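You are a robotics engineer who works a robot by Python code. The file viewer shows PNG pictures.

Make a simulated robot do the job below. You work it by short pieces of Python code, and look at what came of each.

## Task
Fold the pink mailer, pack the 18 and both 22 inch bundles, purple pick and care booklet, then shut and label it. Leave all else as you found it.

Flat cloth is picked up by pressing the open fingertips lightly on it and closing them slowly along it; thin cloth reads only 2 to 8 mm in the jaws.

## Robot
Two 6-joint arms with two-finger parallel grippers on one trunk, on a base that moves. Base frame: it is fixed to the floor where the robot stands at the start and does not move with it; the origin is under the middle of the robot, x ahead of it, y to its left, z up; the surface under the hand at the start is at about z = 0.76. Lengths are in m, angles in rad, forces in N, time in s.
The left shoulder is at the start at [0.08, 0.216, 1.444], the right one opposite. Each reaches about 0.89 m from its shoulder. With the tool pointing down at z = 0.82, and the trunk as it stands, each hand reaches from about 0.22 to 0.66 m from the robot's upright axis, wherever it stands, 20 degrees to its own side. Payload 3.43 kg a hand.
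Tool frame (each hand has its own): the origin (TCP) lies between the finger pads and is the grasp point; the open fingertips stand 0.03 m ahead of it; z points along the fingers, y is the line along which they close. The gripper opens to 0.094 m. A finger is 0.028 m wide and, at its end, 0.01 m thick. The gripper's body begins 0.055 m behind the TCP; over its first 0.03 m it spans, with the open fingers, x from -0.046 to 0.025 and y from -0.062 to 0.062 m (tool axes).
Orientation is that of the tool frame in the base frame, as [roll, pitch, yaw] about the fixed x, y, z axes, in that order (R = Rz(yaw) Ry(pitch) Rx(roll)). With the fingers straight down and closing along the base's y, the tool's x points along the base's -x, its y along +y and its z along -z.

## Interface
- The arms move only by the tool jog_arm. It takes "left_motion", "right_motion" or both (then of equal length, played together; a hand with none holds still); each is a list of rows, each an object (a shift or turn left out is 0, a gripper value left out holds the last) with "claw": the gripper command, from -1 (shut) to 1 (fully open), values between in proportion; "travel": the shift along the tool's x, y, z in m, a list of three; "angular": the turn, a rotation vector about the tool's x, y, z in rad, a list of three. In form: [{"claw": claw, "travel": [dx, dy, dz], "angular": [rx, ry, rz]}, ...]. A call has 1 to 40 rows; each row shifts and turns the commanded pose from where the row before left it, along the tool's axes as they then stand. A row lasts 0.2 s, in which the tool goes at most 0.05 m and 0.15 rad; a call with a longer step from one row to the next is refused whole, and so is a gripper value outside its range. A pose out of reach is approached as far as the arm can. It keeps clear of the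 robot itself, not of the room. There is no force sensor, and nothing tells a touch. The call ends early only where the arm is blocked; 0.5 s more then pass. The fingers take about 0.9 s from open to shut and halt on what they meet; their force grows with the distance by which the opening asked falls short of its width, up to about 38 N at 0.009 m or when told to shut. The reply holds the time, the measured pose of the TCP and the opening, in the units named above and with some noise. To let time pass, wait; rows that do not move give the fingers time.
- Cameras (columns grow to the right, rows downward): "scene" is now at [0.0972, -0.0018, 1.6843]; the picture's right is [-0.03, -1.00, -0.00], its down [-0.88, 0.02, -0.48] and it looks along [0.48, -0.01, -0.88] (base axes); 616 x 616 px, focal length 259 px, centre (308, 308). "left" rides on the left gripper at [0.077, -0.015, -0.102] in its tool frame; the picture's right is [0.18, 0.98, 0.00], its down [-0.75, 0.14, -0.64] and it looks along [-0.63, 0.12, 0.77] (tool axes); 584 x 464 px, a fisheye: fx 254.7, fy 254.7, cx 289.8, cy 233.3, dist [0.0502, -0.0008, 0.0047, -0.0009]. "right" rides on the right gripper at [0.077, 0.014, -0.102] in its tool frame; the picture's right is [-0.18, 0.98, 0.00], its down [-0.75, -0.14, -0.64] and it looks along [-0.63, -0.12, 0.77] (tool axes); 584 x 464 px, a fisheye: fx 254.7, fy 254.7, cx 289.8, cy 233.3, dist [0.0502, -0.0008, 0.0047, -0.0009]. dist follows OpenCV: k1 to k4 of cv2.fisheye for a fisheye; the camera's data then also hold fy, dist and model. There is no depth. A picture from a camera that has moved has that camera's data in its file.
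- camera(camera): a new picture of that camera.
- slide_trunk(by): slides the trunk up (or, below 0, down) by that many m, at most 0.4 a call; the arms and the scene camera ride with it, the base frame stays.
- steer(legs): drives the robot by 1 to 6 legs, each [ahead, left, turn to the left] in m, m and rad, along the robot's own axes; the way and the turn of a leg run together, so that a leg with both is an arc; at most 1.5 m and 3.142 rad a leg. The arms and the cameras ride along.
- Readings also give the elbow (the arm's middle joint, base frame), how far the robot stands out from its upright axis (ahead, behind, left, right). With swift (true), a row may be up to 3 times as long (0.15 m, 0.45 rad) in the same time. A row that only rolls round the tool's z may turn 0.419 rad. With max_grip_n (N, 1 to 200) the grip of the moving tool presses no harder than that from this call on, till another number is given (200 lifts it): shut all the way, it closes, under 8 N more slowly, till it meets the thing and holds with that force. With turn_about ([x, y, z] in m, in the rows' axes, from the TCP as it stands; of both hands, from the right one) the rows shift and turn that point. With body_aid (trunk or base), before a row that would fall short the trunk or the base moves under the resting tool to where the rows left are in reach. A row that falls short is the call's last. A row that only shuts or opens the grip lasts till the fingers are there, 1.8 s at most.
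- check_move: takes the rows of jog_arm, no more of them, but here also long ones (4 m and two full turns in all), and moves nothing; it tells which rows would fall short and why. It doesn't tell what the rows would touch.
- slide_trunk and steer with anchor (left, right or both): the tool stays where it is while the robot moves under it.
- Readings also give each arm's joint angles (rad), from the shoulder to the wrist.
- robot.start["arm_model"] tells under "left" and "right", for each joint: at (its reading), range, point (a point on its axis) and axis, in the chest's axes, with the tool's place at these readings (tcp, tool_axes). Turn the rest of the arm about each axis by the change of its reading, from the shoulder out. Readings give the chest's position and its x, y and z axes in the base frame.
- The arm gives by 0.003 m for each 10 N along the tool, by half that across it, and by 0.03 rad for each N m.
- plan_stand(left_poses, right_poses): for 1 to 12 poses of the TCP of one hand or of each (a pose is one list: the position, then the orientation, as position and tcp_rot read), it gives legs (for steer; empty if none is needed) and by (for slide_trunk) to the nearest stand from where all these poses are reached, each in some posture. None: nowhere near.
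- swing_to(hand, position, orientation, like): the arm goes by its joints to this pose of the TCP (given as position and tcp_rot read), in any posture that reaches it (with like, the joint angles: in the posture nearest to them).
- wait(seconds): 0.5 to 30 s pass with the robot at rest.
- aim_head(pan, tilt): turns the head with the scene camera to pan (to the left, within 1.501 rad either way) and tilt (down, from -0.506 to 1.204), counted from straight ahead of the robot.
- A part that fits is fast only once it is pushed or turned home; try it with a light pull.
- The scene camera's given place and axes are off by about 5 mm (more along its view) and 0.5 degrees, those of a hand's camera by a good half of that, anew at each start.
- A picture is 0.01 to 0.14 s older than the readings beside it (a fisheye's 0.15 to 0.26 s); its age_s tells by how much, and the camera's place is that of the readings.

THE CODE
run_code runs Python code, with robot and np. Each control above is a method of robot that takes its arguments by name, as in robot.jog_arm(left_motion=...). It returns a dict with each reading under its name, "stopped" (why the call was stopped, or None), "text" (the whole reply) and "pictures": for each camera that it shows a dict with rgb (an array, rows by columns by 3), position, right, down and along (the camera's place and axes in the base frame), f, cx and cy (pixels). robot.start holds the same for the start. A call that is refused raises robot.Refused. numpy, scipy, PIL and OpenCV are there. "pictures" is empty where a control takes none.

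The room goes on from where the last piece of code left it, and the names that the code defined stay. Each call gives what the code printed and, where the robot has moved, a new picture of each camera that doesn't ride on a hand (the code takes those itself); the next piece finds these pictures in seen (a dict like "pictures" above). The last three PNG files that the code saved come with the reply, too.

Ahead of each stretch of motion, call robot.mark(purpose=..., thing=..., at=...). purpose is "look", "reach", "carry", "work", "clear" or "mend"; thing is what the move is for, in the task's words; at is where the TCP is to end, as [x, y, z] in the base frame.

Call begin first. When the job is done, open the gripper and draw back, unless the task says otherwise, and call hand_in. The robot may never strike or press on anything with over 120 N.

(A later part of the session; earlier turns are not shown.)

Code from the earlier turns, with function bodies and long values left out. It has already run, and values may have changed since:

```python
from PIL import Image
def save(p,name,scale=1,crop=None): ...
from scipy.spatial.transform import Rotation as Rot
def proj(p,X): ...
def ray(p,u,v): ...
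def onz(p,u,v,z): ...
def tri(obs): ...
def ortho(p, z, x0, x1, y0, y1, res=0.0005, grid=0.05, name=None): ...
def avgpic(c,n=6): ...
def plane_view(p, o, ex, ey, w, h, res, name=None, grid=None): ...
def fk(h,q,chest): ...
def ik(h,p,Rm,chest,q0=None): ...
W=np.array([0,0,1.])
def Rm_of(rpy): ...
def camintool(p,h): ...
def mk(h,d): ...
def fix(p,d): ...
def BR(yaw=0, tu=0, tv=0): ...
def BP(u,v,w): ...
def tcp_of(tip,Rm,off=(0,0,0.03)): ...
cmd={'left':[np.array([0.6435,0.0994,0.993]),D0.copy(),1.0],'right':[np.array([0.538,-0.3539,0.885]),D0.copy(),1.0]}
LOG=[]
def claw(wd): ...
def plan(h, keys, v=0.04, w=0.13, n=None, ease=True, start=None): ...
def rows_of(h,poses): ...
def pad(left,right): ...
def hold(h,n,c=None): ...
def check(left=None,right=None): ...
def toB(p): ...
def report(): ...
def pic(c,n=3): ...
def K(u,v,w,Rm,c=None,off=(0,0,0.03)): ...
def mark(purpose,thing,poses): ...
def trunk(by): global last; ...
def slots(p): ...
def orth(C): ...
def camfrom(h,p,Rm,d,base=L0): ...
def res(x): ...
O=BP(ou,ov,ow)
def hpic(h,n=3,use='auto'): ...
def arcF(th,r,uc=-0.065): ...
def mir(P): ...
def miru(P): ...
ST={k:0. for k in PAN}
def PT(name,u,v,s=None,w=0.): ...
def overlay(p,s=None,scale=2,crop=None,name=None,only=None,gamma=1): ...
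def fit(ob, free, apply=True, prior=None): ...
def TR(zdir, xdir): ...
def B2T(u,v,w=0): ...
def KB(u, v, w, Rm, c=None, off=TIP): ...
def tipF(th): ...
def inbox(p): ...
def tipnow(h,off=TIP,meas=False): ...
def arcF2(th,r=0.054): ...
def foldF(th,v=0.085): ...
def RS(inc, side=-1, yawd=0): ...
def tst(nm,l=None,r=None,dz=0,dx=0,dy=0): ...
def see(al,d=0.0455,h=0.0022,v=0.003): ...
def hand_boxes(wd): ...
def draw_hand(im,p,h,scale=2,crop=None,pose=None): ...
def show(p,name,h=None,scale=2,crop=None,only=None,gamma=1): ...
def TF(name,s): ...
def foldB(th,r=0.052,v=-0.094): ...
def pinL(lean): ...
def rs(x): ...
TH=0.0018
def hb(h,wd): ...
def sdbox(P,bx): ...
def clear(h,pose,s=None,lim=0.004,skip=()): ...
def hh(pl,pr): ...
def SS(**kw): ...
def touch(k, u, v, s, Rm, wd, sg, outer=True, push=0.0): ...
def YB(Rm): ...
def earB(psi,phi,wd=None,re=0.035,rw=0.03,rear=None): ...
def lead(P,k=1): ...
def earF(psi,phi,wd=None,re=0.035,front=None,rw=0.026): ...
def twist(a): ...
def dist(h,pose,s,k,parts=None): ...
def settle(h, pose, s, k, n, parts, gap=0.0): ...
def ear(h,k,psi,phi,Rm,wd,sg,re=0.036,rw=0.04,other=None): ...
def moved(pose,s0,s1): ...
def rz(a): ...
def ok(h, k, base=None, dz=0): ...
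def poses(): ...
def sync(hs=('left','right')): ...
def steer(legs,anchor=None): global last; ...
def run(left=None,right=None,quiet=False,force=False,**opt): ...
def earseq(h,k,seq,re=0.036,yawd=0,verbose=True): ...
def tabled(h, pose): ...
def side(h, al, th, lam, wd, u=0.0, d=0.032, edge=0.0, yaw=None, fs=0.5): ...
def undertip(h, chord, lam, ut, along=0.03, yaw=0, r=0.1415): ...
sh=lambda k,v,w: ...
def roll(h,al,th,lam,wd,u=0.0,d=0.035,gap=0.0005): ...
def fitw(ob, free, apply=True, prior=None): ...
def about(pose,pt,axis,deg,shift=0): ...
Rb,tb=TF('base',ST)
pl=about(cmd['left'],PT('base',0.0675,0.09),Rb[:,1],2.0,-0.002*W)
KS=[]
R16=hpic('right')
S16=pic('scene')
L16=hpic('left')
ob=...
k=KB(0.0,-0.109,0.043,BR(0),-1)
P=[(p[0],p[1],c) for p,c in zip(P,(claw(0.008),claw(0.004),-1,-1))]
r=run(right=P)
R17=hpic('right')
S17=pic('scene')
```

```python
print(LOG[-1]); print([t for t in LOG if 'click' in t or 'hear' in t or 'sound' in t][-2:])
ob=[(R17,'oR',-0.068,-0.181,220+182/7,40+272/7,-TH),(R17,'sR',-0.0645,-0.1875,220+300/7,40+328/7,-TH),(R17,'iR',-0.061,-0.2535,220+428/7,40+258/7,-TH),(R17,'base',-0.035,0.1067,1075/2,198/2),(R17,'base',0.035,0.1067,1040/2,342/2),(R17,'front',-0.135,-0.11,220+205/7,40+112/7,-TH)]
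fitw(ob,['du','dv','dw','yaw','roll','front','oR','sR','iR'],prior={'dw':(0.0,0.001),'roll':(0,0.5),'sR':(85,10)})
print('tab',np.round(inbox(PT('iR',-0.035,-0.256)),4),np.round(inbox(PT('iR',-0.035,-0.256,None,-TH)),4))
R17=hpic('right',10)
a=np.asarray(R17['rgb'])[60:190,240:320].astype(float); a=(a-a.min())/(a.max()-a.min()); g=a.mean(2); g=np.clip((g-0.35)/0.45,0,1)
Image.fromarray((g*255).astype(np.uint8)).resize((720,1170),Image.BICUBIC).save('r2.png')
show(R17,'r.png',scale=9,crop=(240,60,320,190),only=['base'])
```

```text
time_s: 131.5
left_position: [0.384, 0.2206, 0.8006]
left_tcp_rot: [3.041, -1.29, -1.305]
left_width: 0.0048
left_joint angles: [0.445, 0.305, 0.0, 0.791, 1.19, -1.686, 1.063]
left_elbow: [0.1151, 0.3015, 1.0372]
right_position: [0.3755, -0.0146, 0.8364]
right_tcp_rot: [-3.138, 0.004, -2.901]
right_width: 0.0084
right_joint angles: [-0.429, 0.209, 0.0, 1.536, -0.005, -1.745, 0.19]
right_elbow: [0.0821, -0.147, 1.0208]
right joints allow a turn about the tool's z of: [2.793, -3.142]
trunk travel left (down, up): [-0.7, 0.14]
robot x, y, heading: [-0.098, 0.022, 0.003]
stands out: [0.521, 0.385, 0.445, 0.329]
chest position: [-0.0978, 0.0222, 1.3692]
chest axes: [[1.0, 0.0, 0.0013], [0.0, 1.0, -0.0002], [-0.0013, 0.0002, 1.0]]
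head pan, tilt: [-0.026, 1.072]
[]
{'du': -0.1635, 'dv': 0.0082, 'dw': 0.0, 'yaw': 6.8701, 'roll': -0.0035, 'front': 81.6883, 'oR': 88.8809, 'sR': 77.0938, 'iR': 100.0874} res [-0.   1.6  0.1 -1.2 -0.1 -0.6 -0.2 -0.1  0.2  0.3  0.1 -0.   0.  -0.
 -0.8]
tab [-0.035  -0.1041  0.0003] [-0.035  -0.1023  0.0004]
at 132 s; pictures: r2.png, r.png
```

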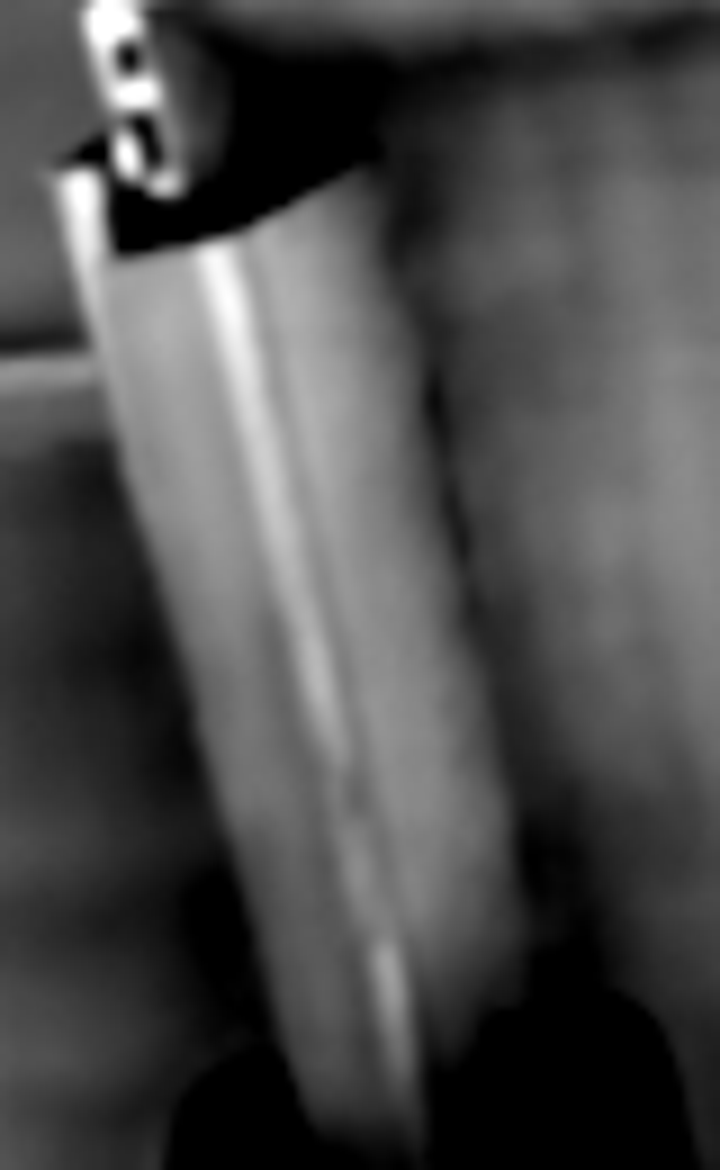

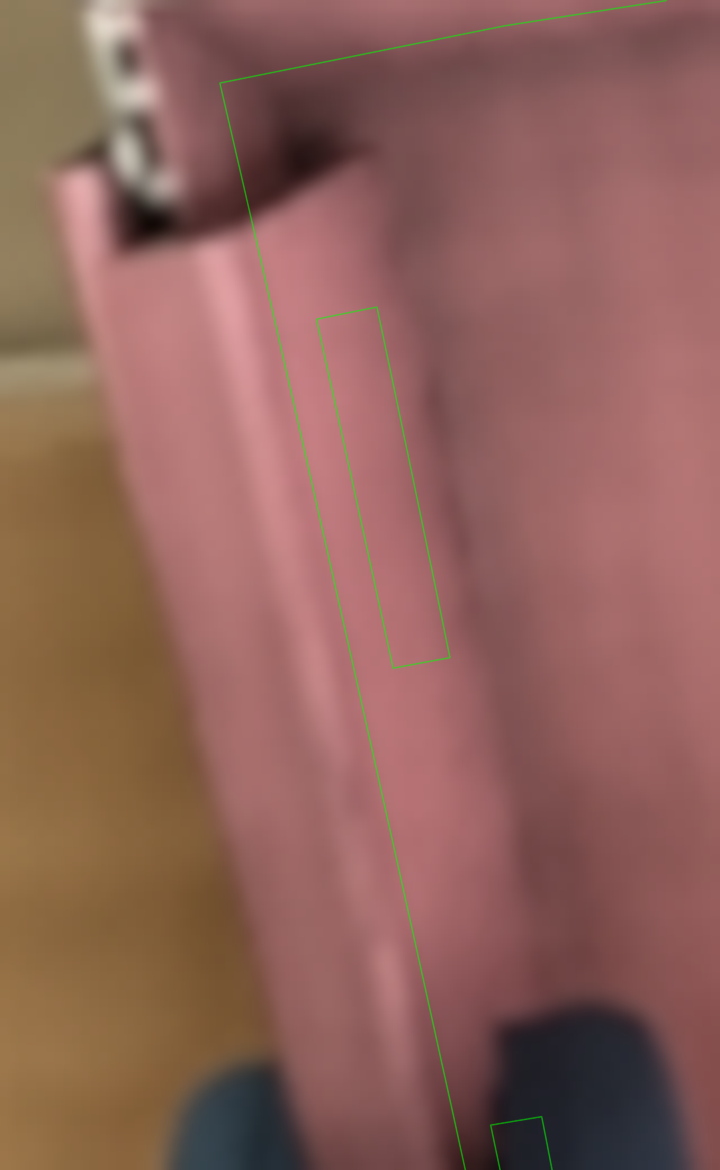

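```python
k=KB(0.001,-0.1075,0.006,BR(0),claw(0.013))
P=hold('right',2,claw(0.013))+plan('right',[k],n=5,start=(cmd['right'][0],cmd['right'][1],claw(0.013)))
k2=KB(0.001,-0.1088,0.005,BR(0),-1)
P+=[(k2[0],k2[1],-1)]*3
mark('work','pink mailer: right inner wall',P); r=run(right=P); print(r['text'][-200:])
R18_=hpic('right',6); show(R18_,'r.png'); save(R18_,'r2.png',7,(200,20,380,200))
```

```text
left tip(box) [-0.1115  0.1043  0.0307] meas-cmd [0.0019 0.0013 0.0033] rot err [-0.9 -0.3  0.2] w 0.0049 q [ 0.45  0.31  0.    0.79  1.19 -1.69  1.06]
right tip(box) [-0.1483 -0.1008  0.008 ] meas-cmd [ 0.0012 -0.0011  0.0035] rot err [-0.1 -0.1  0.1] w 0.0125 q [-0.42  0.22  0.    1.41  0.   -1.63  0.18]
chest [-0.099, 0.0217, 1.3685] t 134.1
]
stands out: [0.523, 0.385, 0.445, 0.329]
chest position: [-0.099, 0.0217, 1.3685]
chest axes: [[1.0, -0.0001, 0.0017], [0.0001, 1.0, 0.0002], [-0.0017, -0.0002, 1.0]]
head pan, tilt: [-0.026, 1.072]
at 134 s; pictures: scene, r.png, r2.png
```

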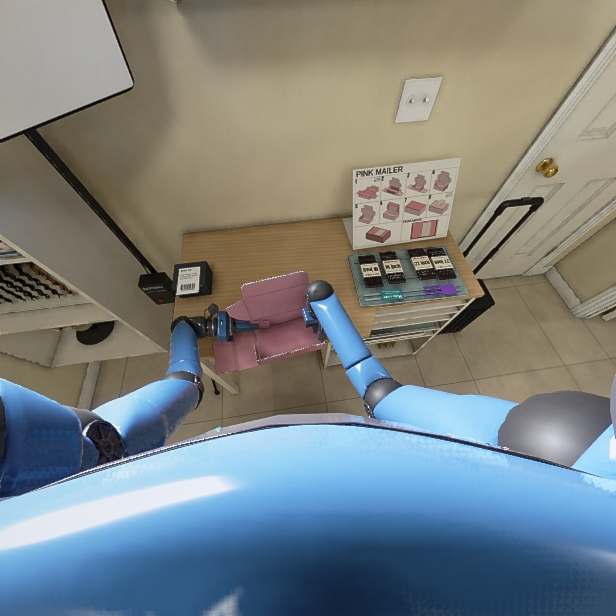

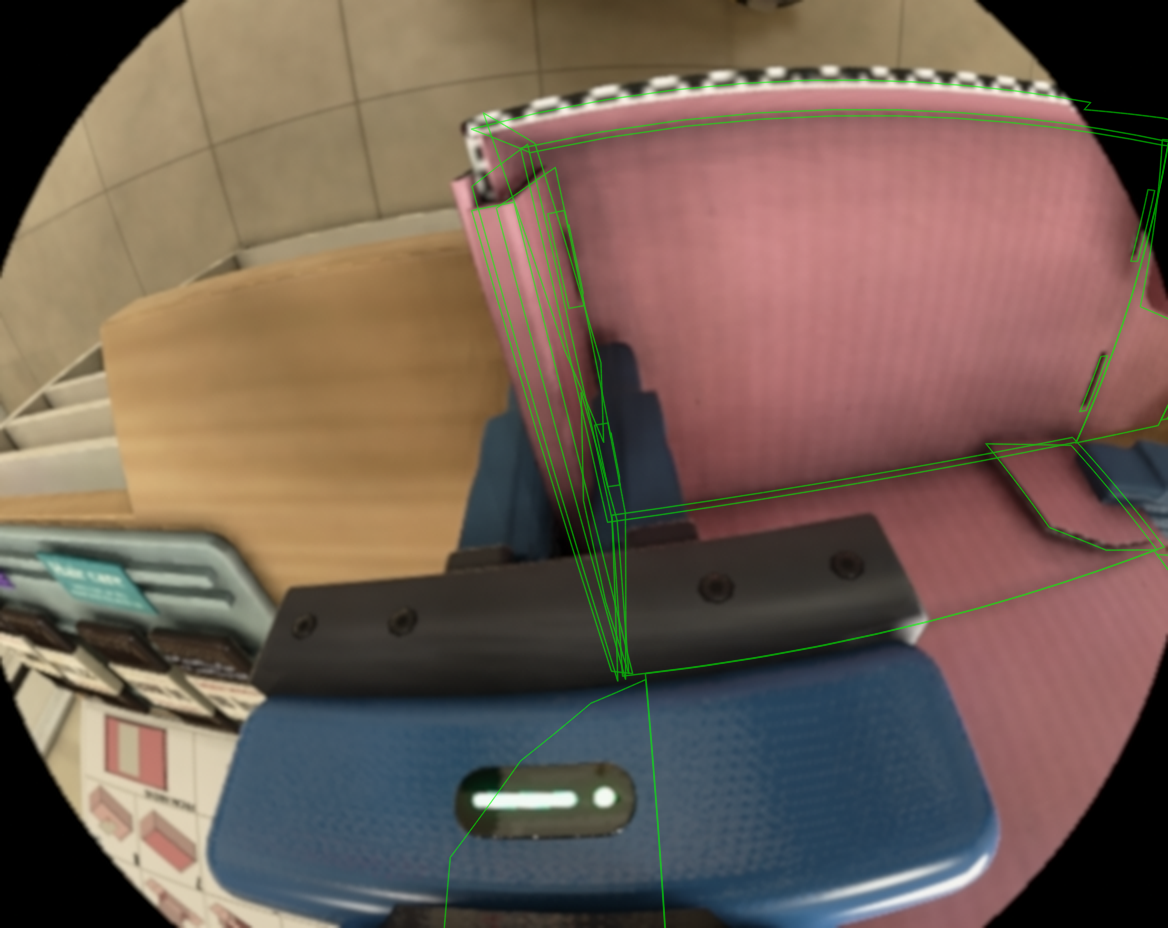

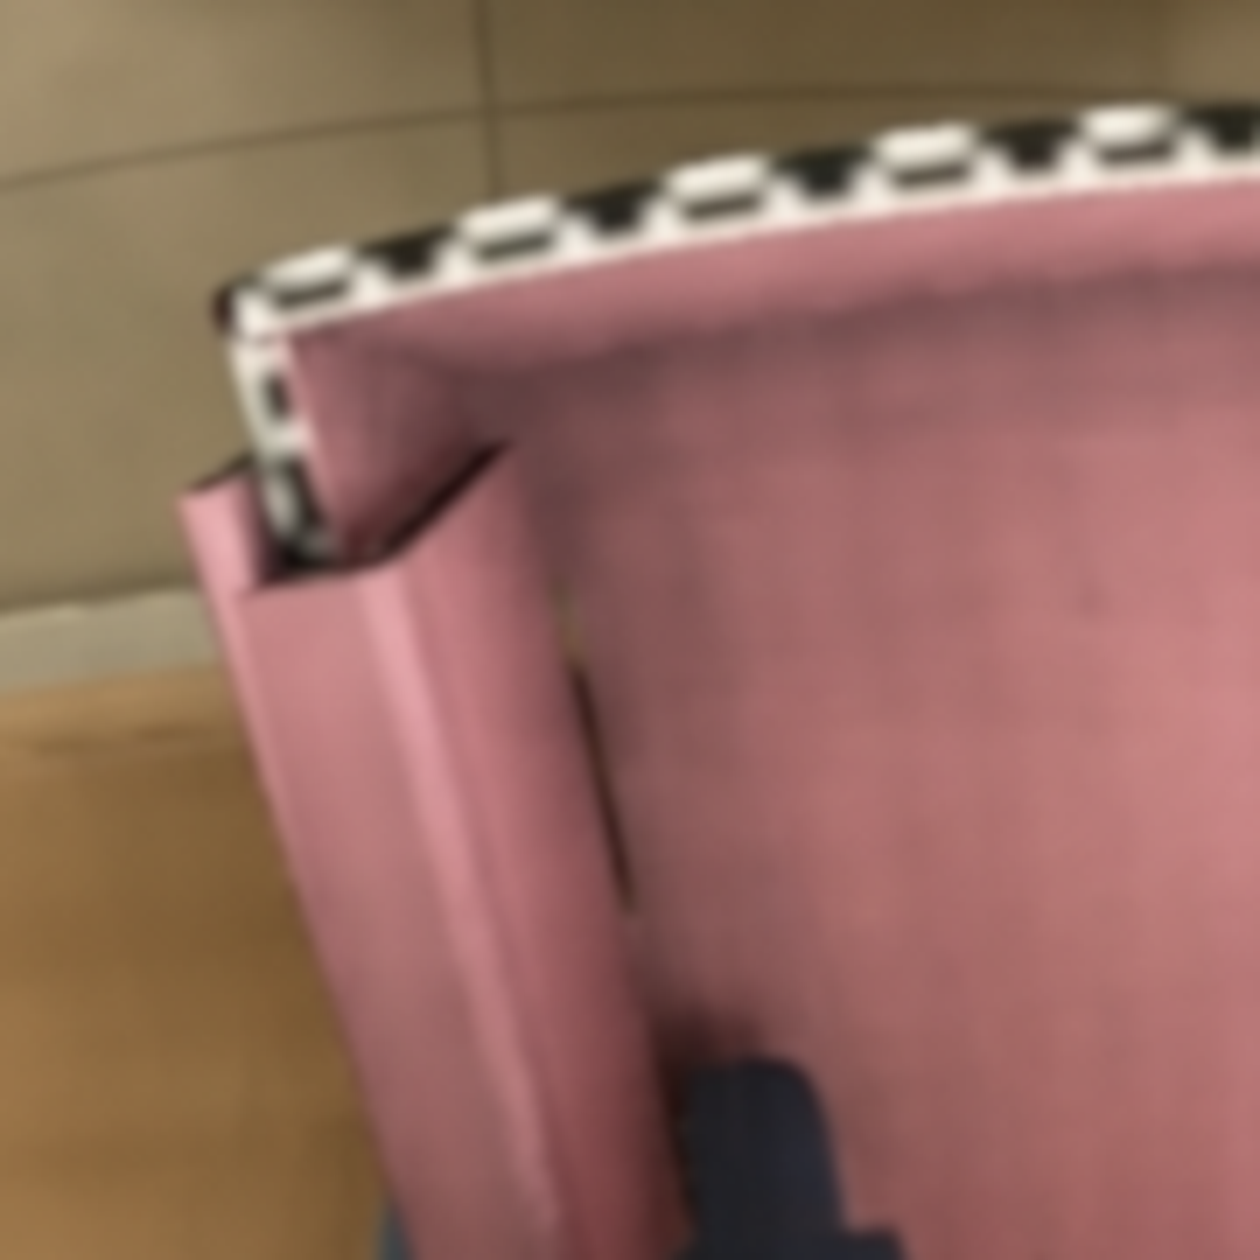

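```python
print(LOG[-1][:1200]); c=robot.camera(camera='right'); print(c['text'][:900])
Z=lambda x,y:(200+x/7,20+y/7)
ob=[(R18_,'oR',-0.068,-0.181,*Z(180,497),-TH),(R18_,'sR',-0.0645,-0.1875,*Z(385,565),-TH),(R18_,'iR',-0.061,-0.2535,*Z(512,447),-TH),(R18_,'base',0.035,0.1067,1094/2,382/2),(R18_,'front',-0.135,-0.11,*Z(218,300),-TH),(R18_,'base',-0.021,-0.1045,*Z(636,912))]
fitw(ob,['du','dv','yaw','front','oR','sR','iR'],prior={'sR':(85,10)})
print('tab',np.round(inbox(PT('iR',-0.035,-0.256)),4),np.round(inbox(PT('iR',-0.035,-0.256,None,-TH)),4))
print(np.round(inbox(tipnow('right',meas=True)),4))
show(R18_,'r.png','right',scale=6,crop=(200,120,380,340),only=['oR','iR'])
```

```text
time_s: 134.1
left_position: [0.3834, 0.2206, 0.8]
left_tcp_rot: [3.027, -1.291, -1.291]
left_width: 0.0049
left_joint angles: [0.447, 0.307, 0.0, 0.787, 1.19, -1.686, 1.065]
left_elbow: [0.1143, 0.2996, 1.0345]
right_position: [0.3757, -0.0159, 0.7991]
right_tcp_rot: [-3.14, 0.001, -2.902]
right_width: 0.0125
right_joint angles: [-0.424, 0.215, 0.0, 1.412, 0.0, -1.628, 0.183]
right_elbow: [0.0877, -0.1463, 1.0231]
right joints allow a turn about the tool's z of: [2.793, -3.142]
trunk travel left (down, up): [-0.7, 0.14]
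robot x, y, heading: [-0.0981, 0.022, 0.003]
stands out: [0.523, 0.385, 0.445, 0.329]
chest position: [-0.099, 0.0217, 1.3685]
chest axes: [[1.0, -0.0001, 0.0017], [0.0001, 1.0, 0.0002], [-0.0017, -0.0002, 1.0]]
head pan, tilt: [-0.026, 1.072]
taken
{'du': -0.1646, 'dv': 0.0073, 'yaw': 7.0457, 'front': 83.2655, 'oR': 89.3399, 'sR': 85.0487, 'iR': 95.0191} res [ 1.7  1.4 -1.6 -1.5 -0.2 -1.  -0.1 -0.2  0.3 -0.1 -0.3  1.4  0. ]
tab [-0.035  -0.1074 -0.0007] [-0.035  -0.1056 -0.0007]
[ 0.0029 -0.1093  0.0085]
at 134 s; pictures: r.png
```

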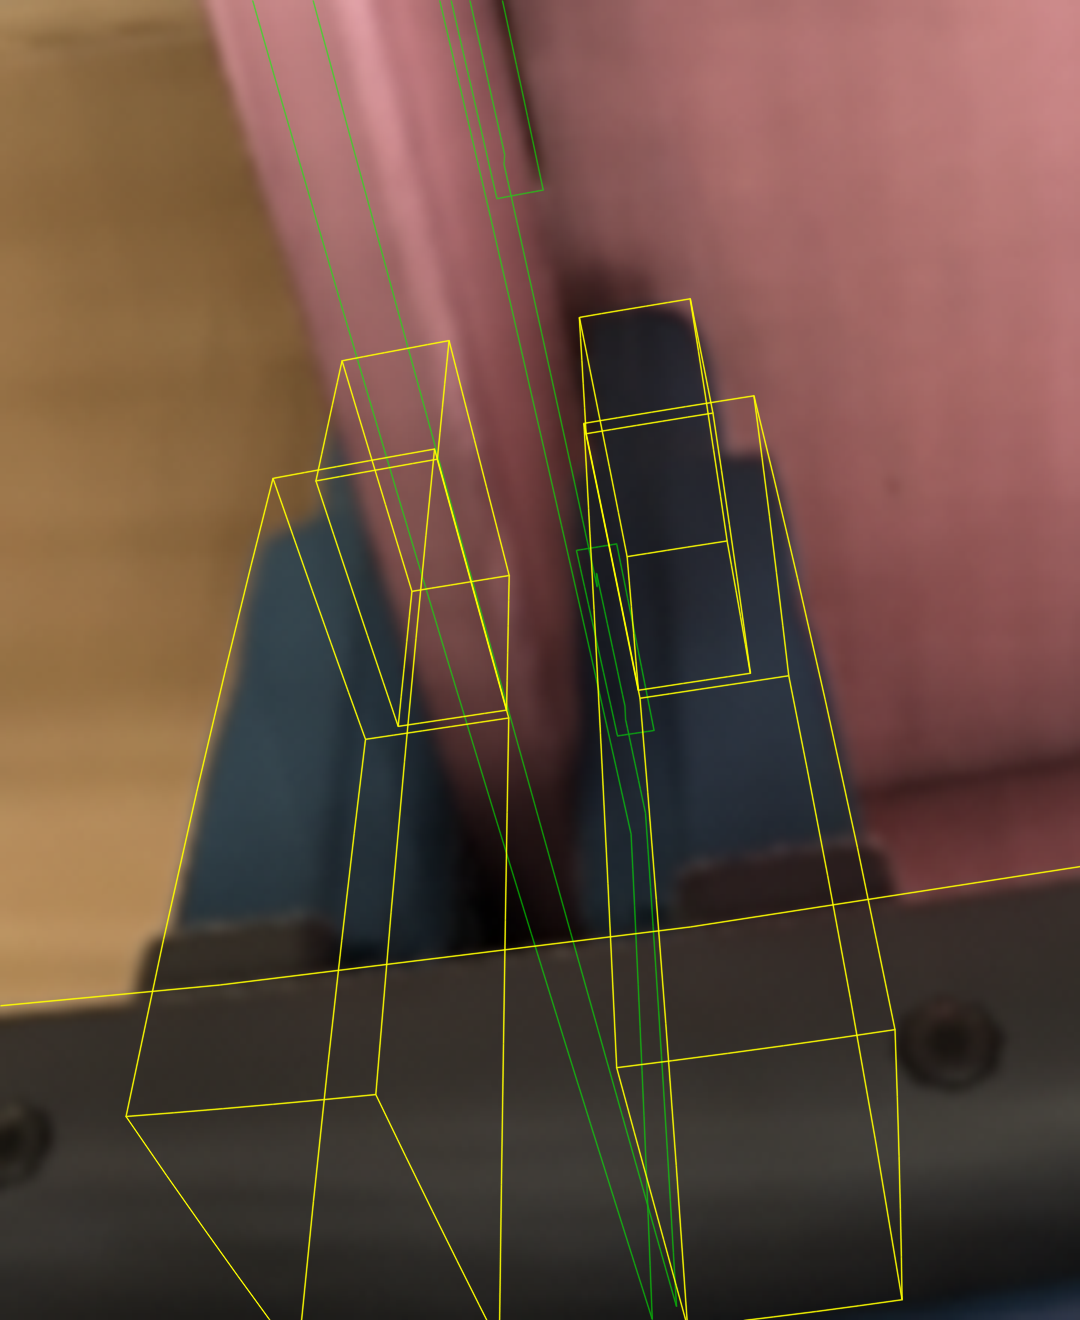

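```python
k=(cmd['right'][0]-0.008*W,cmd['right'][1],-1)
P=plan('right',[k],n=3)+[k]
mark('work','pink mailer: right inner wall',P); r=run(right=P); print(r['text'][-120:])
R19=hpic('right',4); save(R19,'r0.png',6,(200,20,380,200))
k=(cmd['right'][0]+0.012*W,cmd['right'][1],claw(0.03))
P=[(cmd['right'][0]+0.006*W,cmd['right'][1],claw(0.02)),(cmd['right'][0]+0.011*W,cmd['right'][1],claw(0.03)),k]
mark('clear','pink mailer: right inner wall',P); r=run(right=P); print(r['text'][-120:])
R20=hpic('right',4); save(R20,'r2.png',6,(200,20,380,200)); save(R20,'r.png',2)
```

```text
left tip(box) [-0.1116  0.1044  0.0306] meas-cmd [0.0018 0.0013 0.0033] rot err [-0.8 -0.4  0.2] w 0.0048 q [ 0.45  0.31  0.    0.78  1.19 -1.68  1.06]
right tip(box) [-0.1483 -0.1008  0.0079] meas-cmd [ 0.0012 -0.0011  0.0114] rot err [-0.1 -0.1  0.2] w 0.0125 q [-0.42  0.22  0.    1.4   0.   -1.62  0.18]
chest [-0.0996, 0.0214, 1.3703] t 135.0
03]
chest axes: [[1.0, -0.0004, 0.0031], [0.0004, 1.0, 0.0002], [-0.0031, -0.0002, 1.0]]
head pan, tilt: [-0.026, 1.072]
left tip(box) [-0.1115  0.1044  0.0306] meas-cmd [0.002  0.0013 0.0033] rot err [-0.8 -0.2  0.1] w 0.0048 q [ 0.44  0.3   0.    0.79  1.19 -1.69  1.07]
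right tip(box) [-0.1502 -0.0975  0.0079] meas-cmd [-0.0006  0.0021 -0.0006] rot err [0.  0.1 0.1] w 0.0306 q [-0.43  0.21  0.    1.42  0.   -1.63  0.19]
chest [-0.0984, 0.0225, 1.37] t 136.1
37]
chest axes: [[1.0, 0.0002, 0.0011], [-0.0002, 1.0, -0.0002], [-0.0011, 0.0002, 1.0]]
head pan, tilt: [-0.026, 1.072]
at 136 s; pictures: scene, r0.png, r2.png, r.png
```

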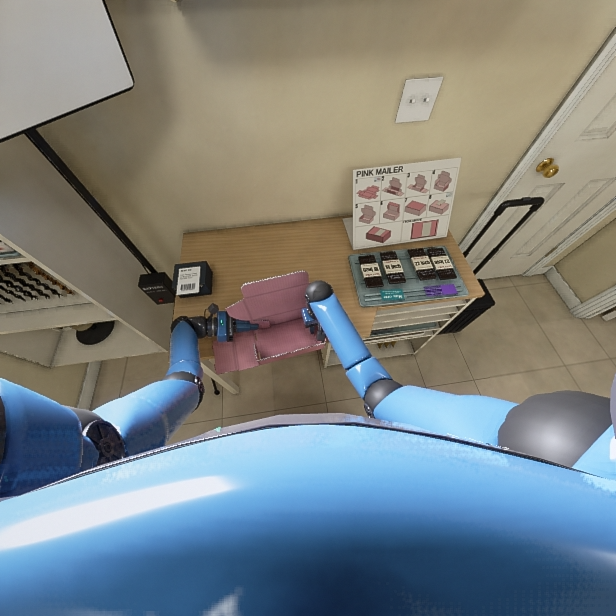

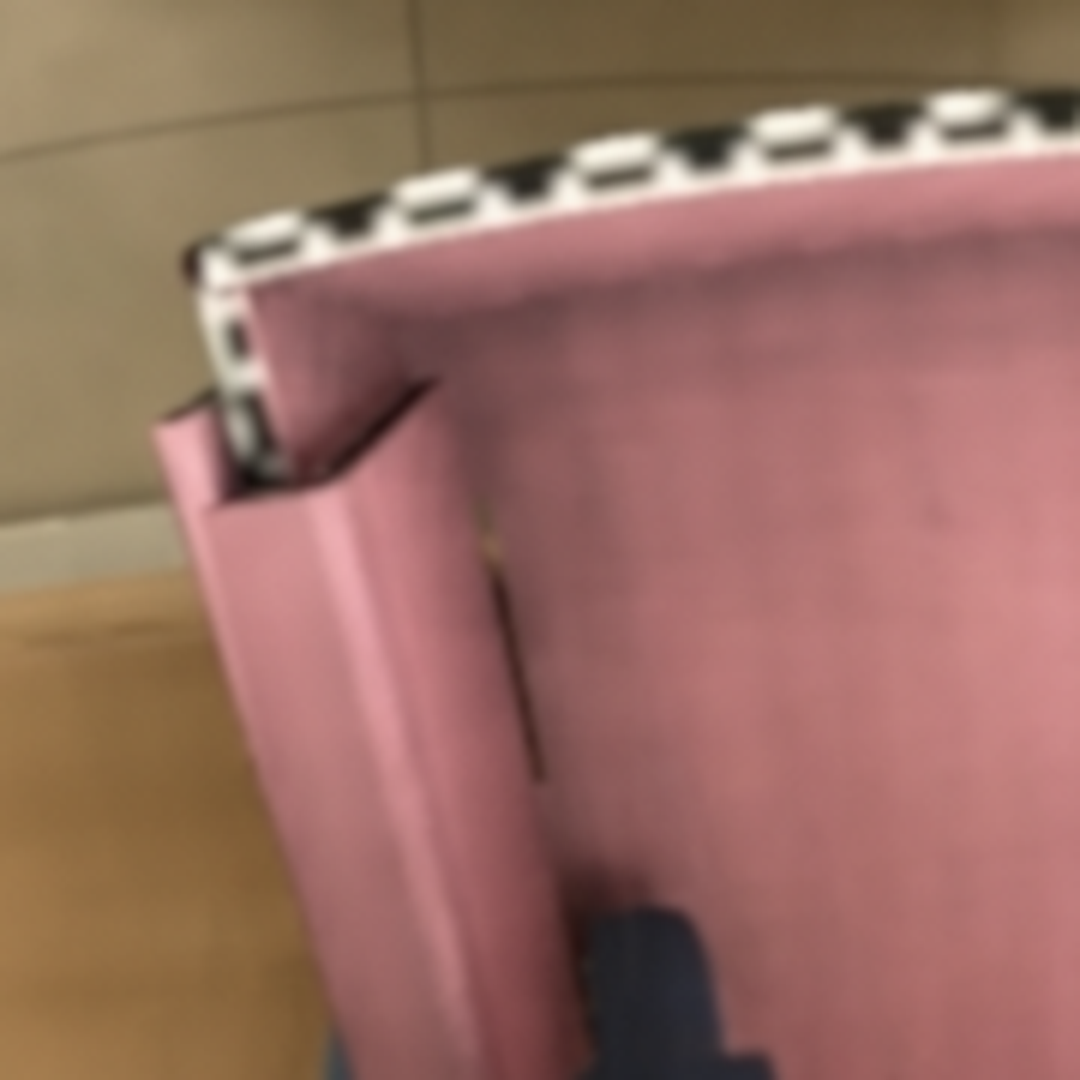

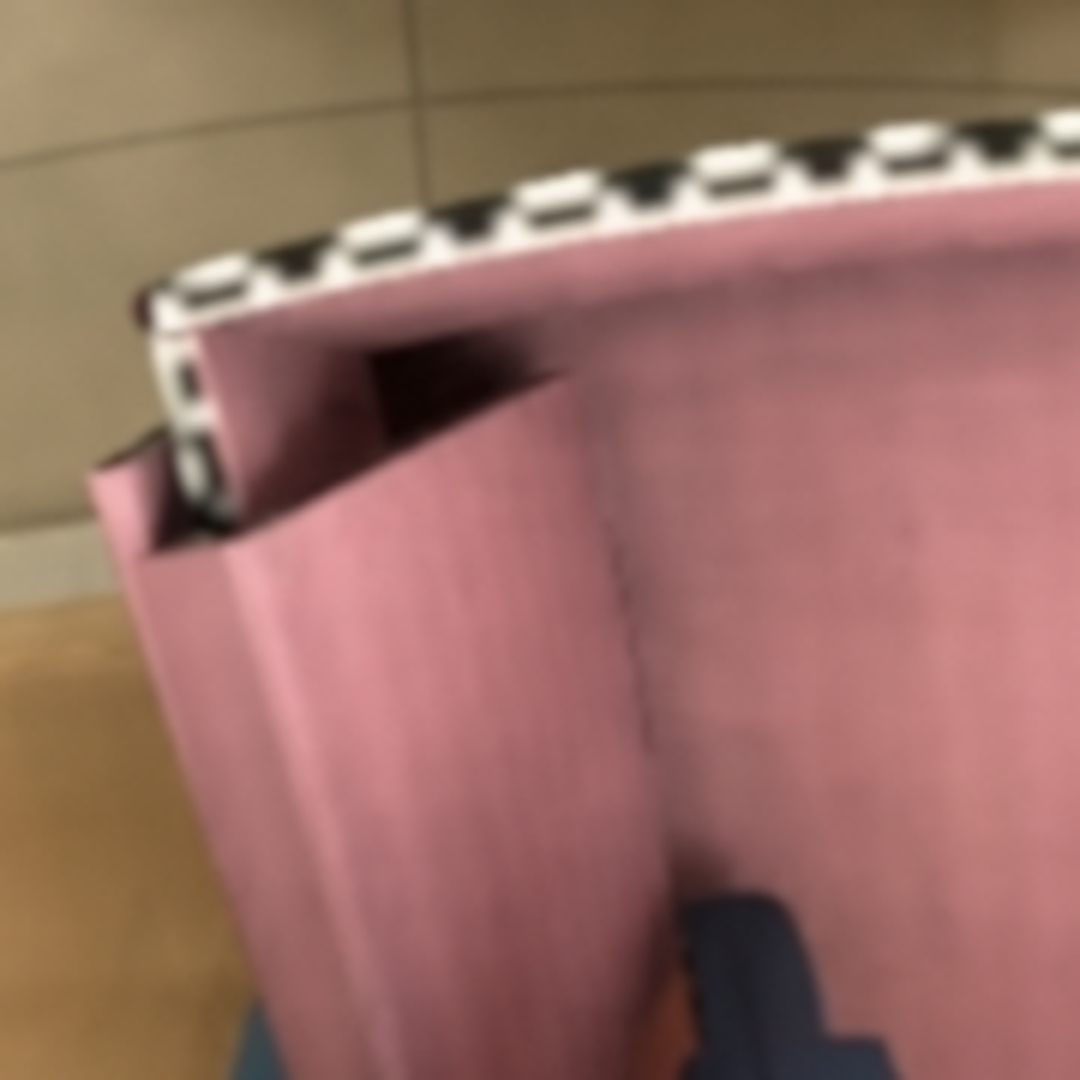

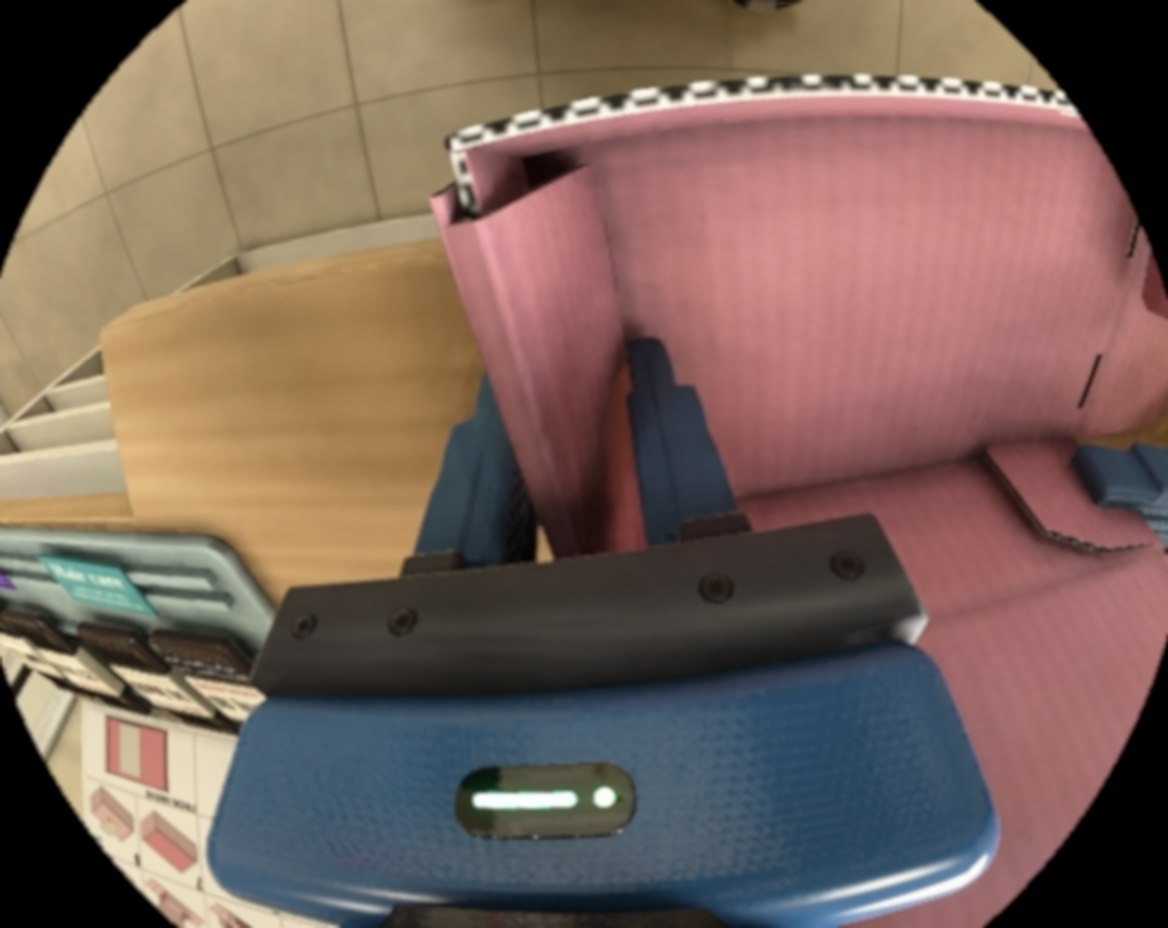

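```python
k1=KB(0.002,-0.1075,0.036,BR(0),claw(0.013))
P=plan('right',[k1],n=4)
k2=KB(0.002,-0.1095,0.036,BR(0),-1)
P+=[k2,k2]
P+=plan('right',[KB(0.002,-0.1095,0.003,BR(0),-1)],start=k2,n=8)
mark('work','pink mailer: right inner wall',P); r=run(right=P,max_grip_n=20); print(r['text'][-120:])
R21=hpic('right',6); save(R21,'r2.png',7,(200,20,380,200)); save(R21,'r.png',2)
```

```text
left tip(box) [-0.1117  0.104   0.0306] meas-cmd [0.0015 0.0009 0.0033] rot err [-0.8 -0.7  0.3] w 0.0048 q [ 0.44  0.31  0.    0.78  1.19 -1.68  1.06]
right tip(box) [-0.1462 -0.1002  0.0166] meas-cmd [0.0024 0.0009 0.0141] rot err [ 0.2 -1.1  0.2] w 0.0132 q [-0.42  0.21  0.    1.44 -0.   -1.64  0.18]
chest [-0.1, 0.022, 1.3699] t 139.1
1, 0.022, 1.3699]
chest axes: [[1.0, 0.0, 0.0034], [0.0, 1.0, 0.0], [-0.0034, 0.0, 1.0]]
head pan, tilt: [-0.026, 1.072]
at 139 s; pictures: scene, r2.png, r.png
```

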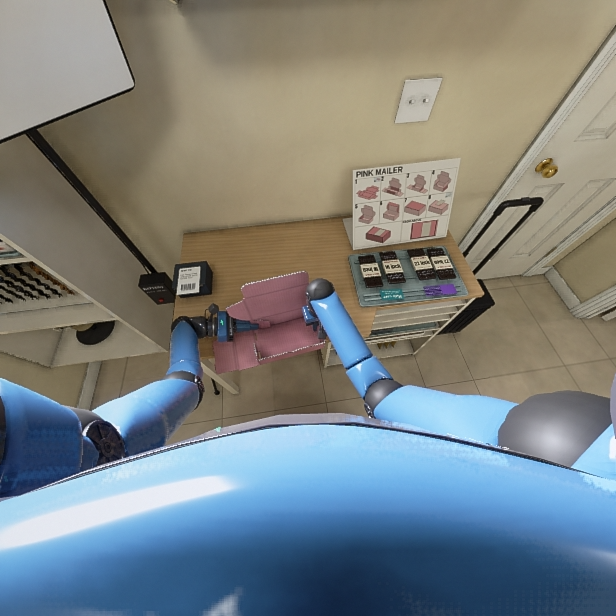

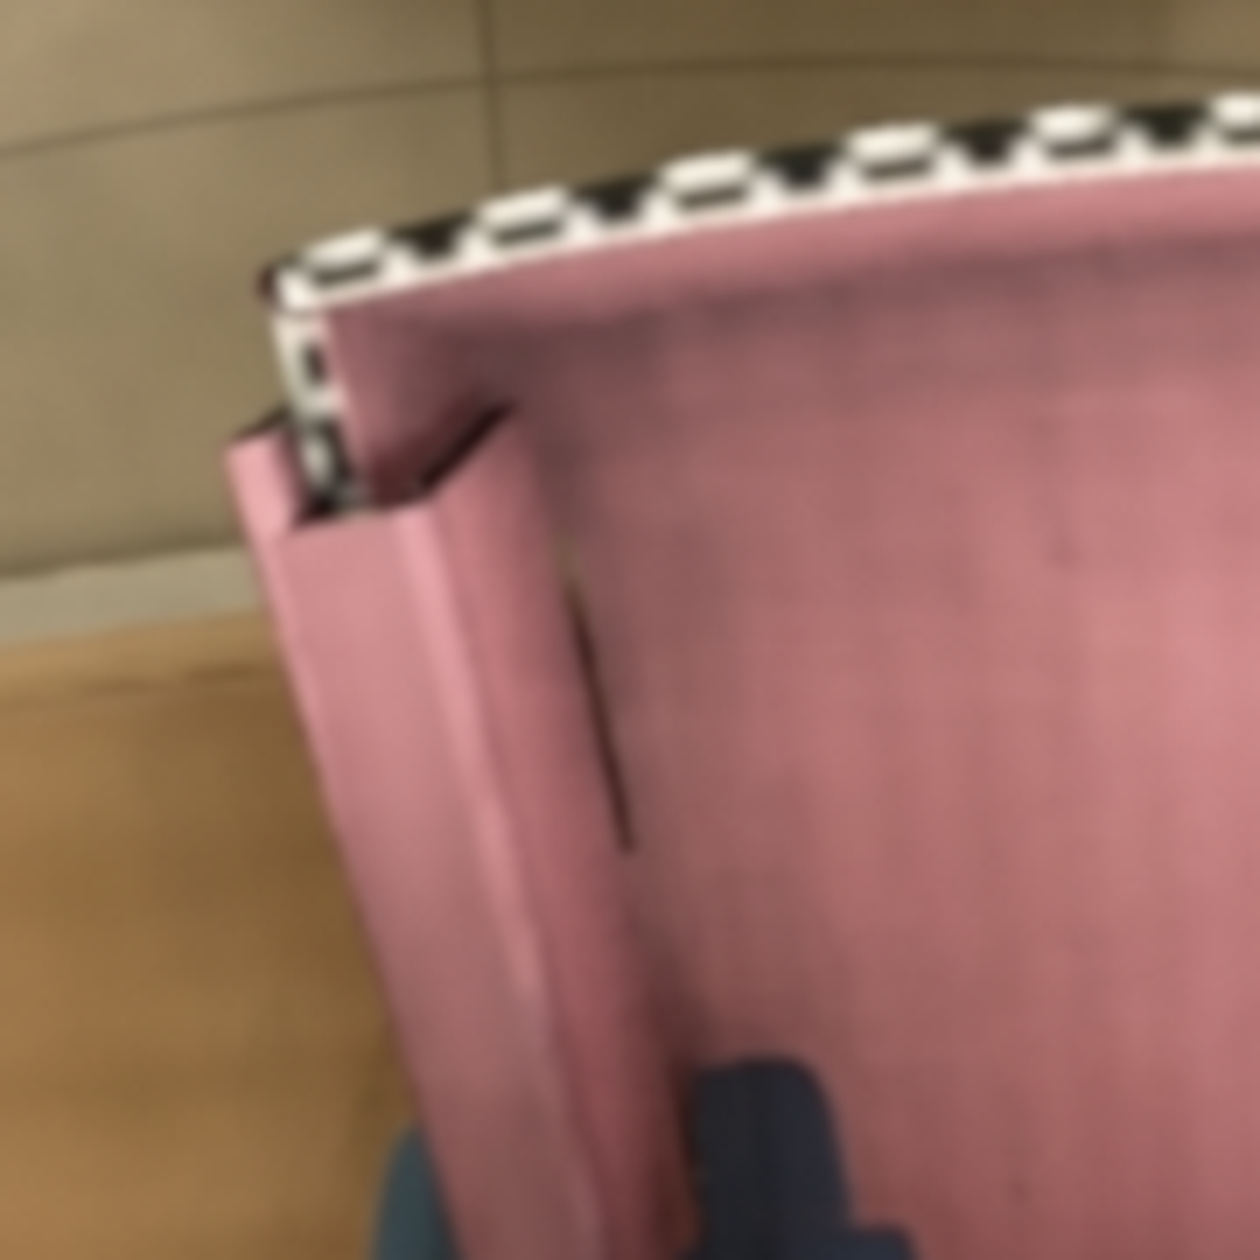

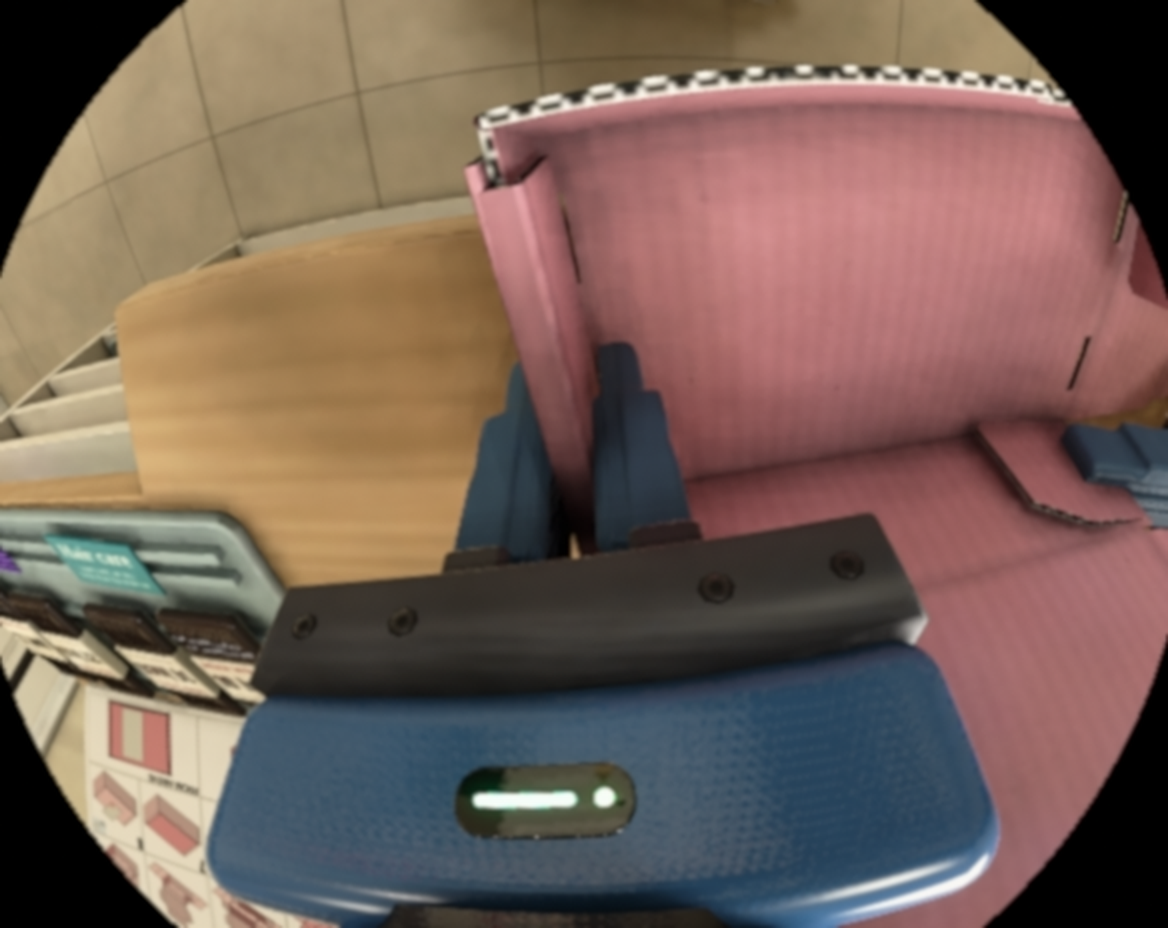

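```python
p0=cmd['right'][0]
P=[(p0+0.006*W,cmd['right'][1],claw(0.02)),(p0+0.012*W,cmd['right'][1],claw(0.024)),(p0+0.013*W,cmd['right'][1],claw(0.024))]
mark('clear','pink mailer: right inner wall',P); r=run(right=P)
R22=hpic('right',6); save(R22,'r2.png',7,(200,20,380,200)); save(R22,'r.png',2)
```

```text
left tip(box) [-0.1114  0.104   0.0306] meas-cmd [0.002  0.001  0.0032] rot err [-0.9 -0.2  0.1] w 0.0049 q [ 0.44  0.3   0.    0.79  1.19 -1.69  1.07]
right tip(box) [-0.1485 -0.1014  0.0143] meas-cmd [ 0.0007 -0.0001 -0.0012] rot err [-0.3  0.   0.1] w 0.0243 q [-0.43  0.21  0.    1.44 -0.   -1.65  0.18]
chest [-0.0981, 0.022, 1.3699] t 140.0
at 140 s; pictures: scene, r2.png, r.png
```

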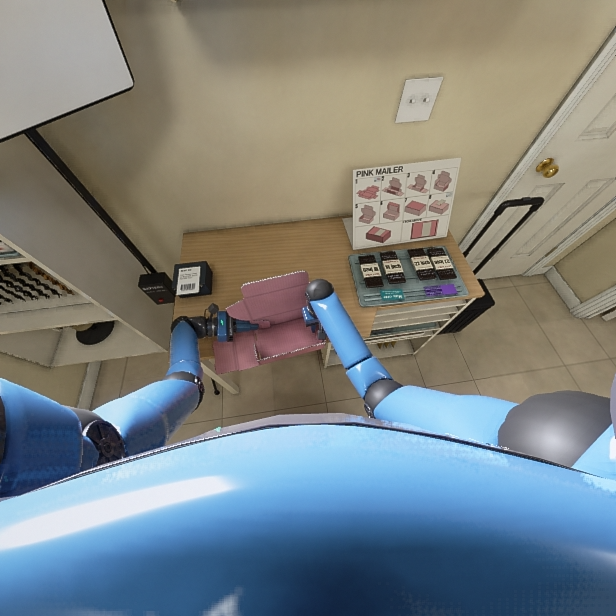

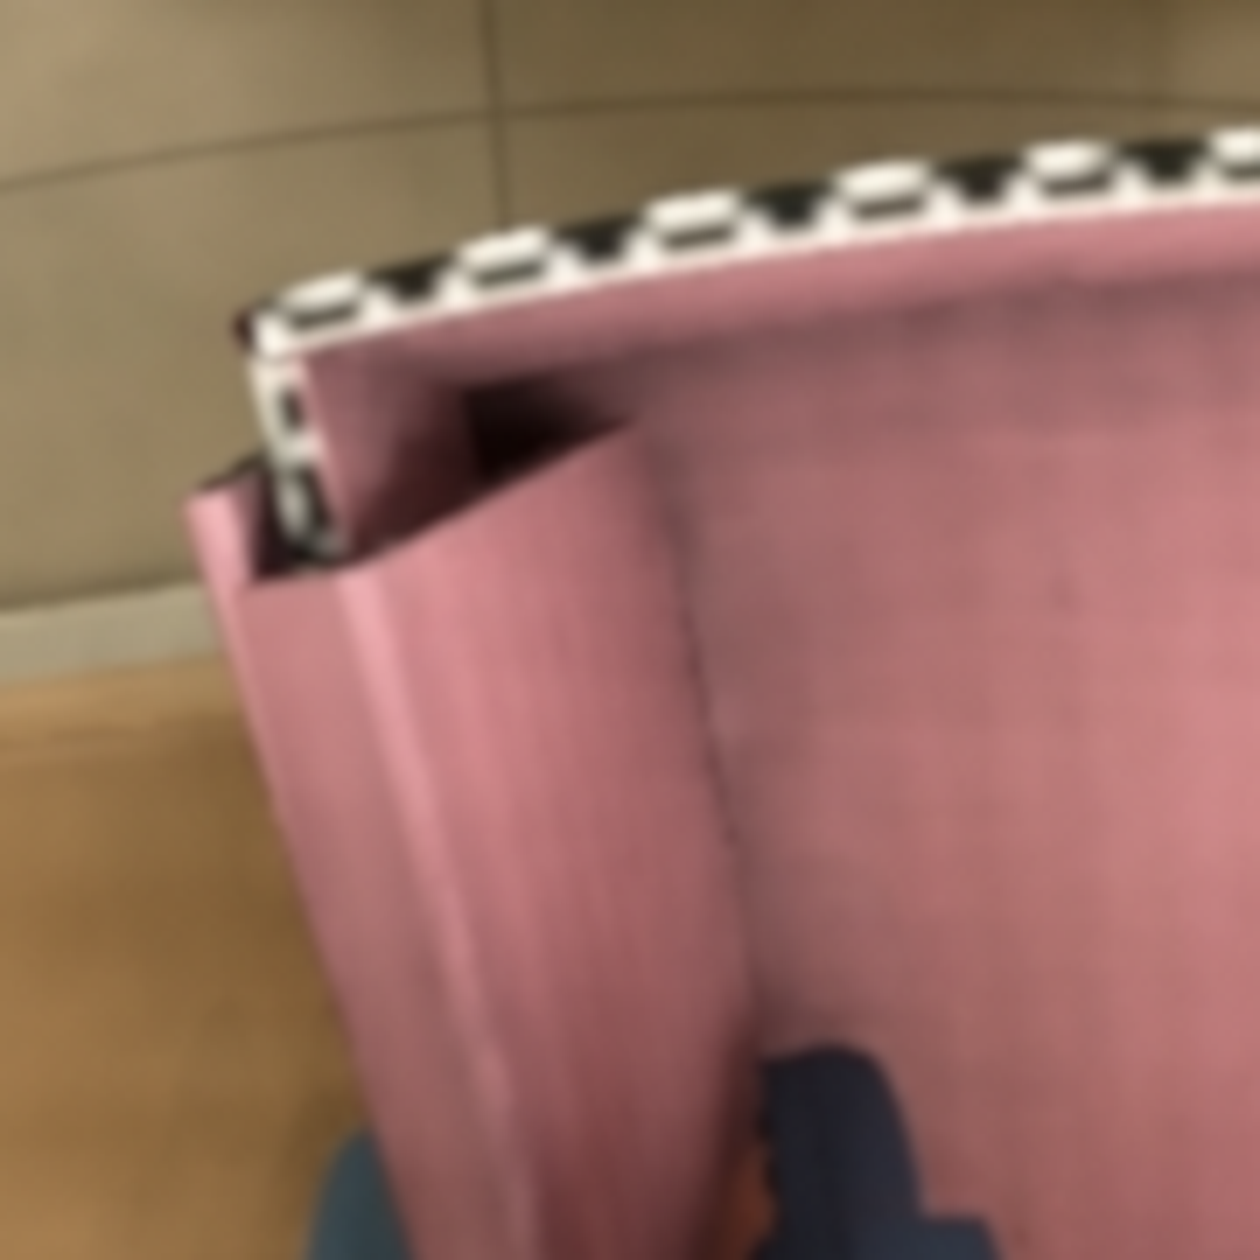

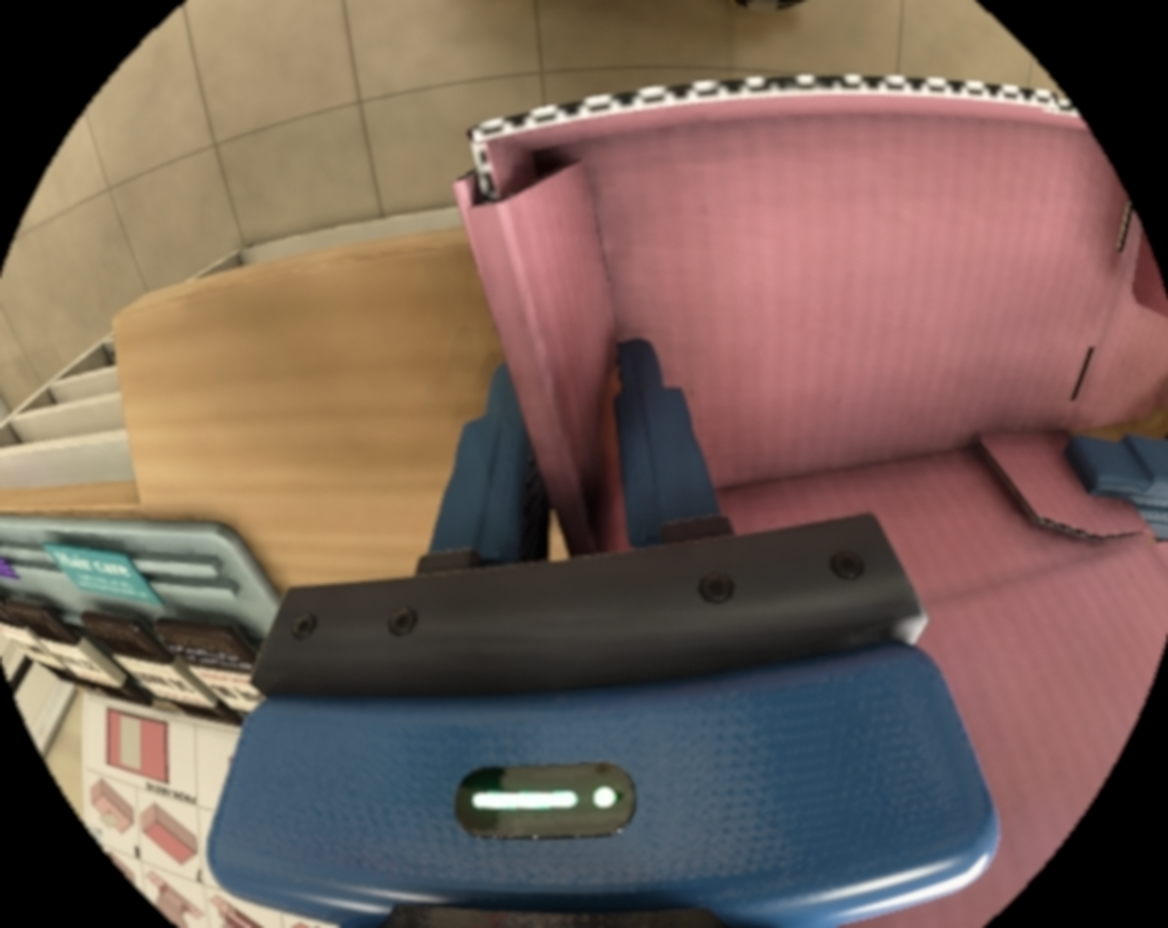

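```python
def inb(p,x,y,w): return np.round(inbox(onz(p,x,y,O[2]+w)),4)
Z=lambda x,y:(200+x/7,20+y/7)
print('R21 hand',inbox(np.array(R21['position'])))
for nm,px,w in (('oR outer corner',(228,450),0.068),('oR inner corner',(283,440),0.068),('strip start',(292,530),0.069),('strip end',(400,508),0.069),('band end',(440,495),0.067),('iR foot',(515,410),0.001),('front outer',(262,283),0.066),('ear inner root',(330,318),0.065),('ear outer root',(275,322),0.065),('slot back end',(634,852),0),('slot front end',(572,540),0),('corner',(470,365),0)):
    print(nm,inb(R21,*Z(*px),w))
# rectified views at the top's height and at the floor
Rb,tb=TF('base',ST)
ims=[]
for p in (R17,R19,R21,R22):
    ims.append(plane_view(p,tb+Rb@np.array([-0.085,-0.122,0.068]),Rb[:,1],Rb[:,0],0.028,0.095,0.0001,grid=0.005))
Image.fromarray(np.concatenate(ims,1)).save('a.png')
ims=[]
for p in (R17,R19,R21,R22):
    ims.append(plane_view(p,tb+Rb@np.array([-0.075,-0.118,0.0]),Rb[:,1],Rb[:,0],0.028,0.095,0.0001,grid=0.005))
Image.fromarray(np.concatenate(ims,1)).save('b.png')
```

```text
R21 hand [-0.07497698 -0.0948027   0.14528781]
oR outer corner [-0.0681 -0.1124  0.0679]
oR inner corner [-0.0679 -0.11    0.0679]
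strip start [-0.0642 -0.1105  0.0689]
strip end [-0.0641 -0.1059  0.0689]
band end [-0.064  -0.1044  0.0669]
iR foot [-0.06   -0.1054  0.0009]
front outer [-0.0744 -0.1096  0.0659]
ear inner root [-0.0722 -0.1074  0.0649]
ear outer root [-0.0727 -0.1097  0.0649]
slot back end [-2.170e-02 -1.036e-01 -1.000e-04]
slot front end [-4.880e-02 -1.033e-01 -1.000e-04]
corner [-6.400e-02 -1.081e-01 -1.000e-04]
at 140 s; pictures: a.png, b.png
```

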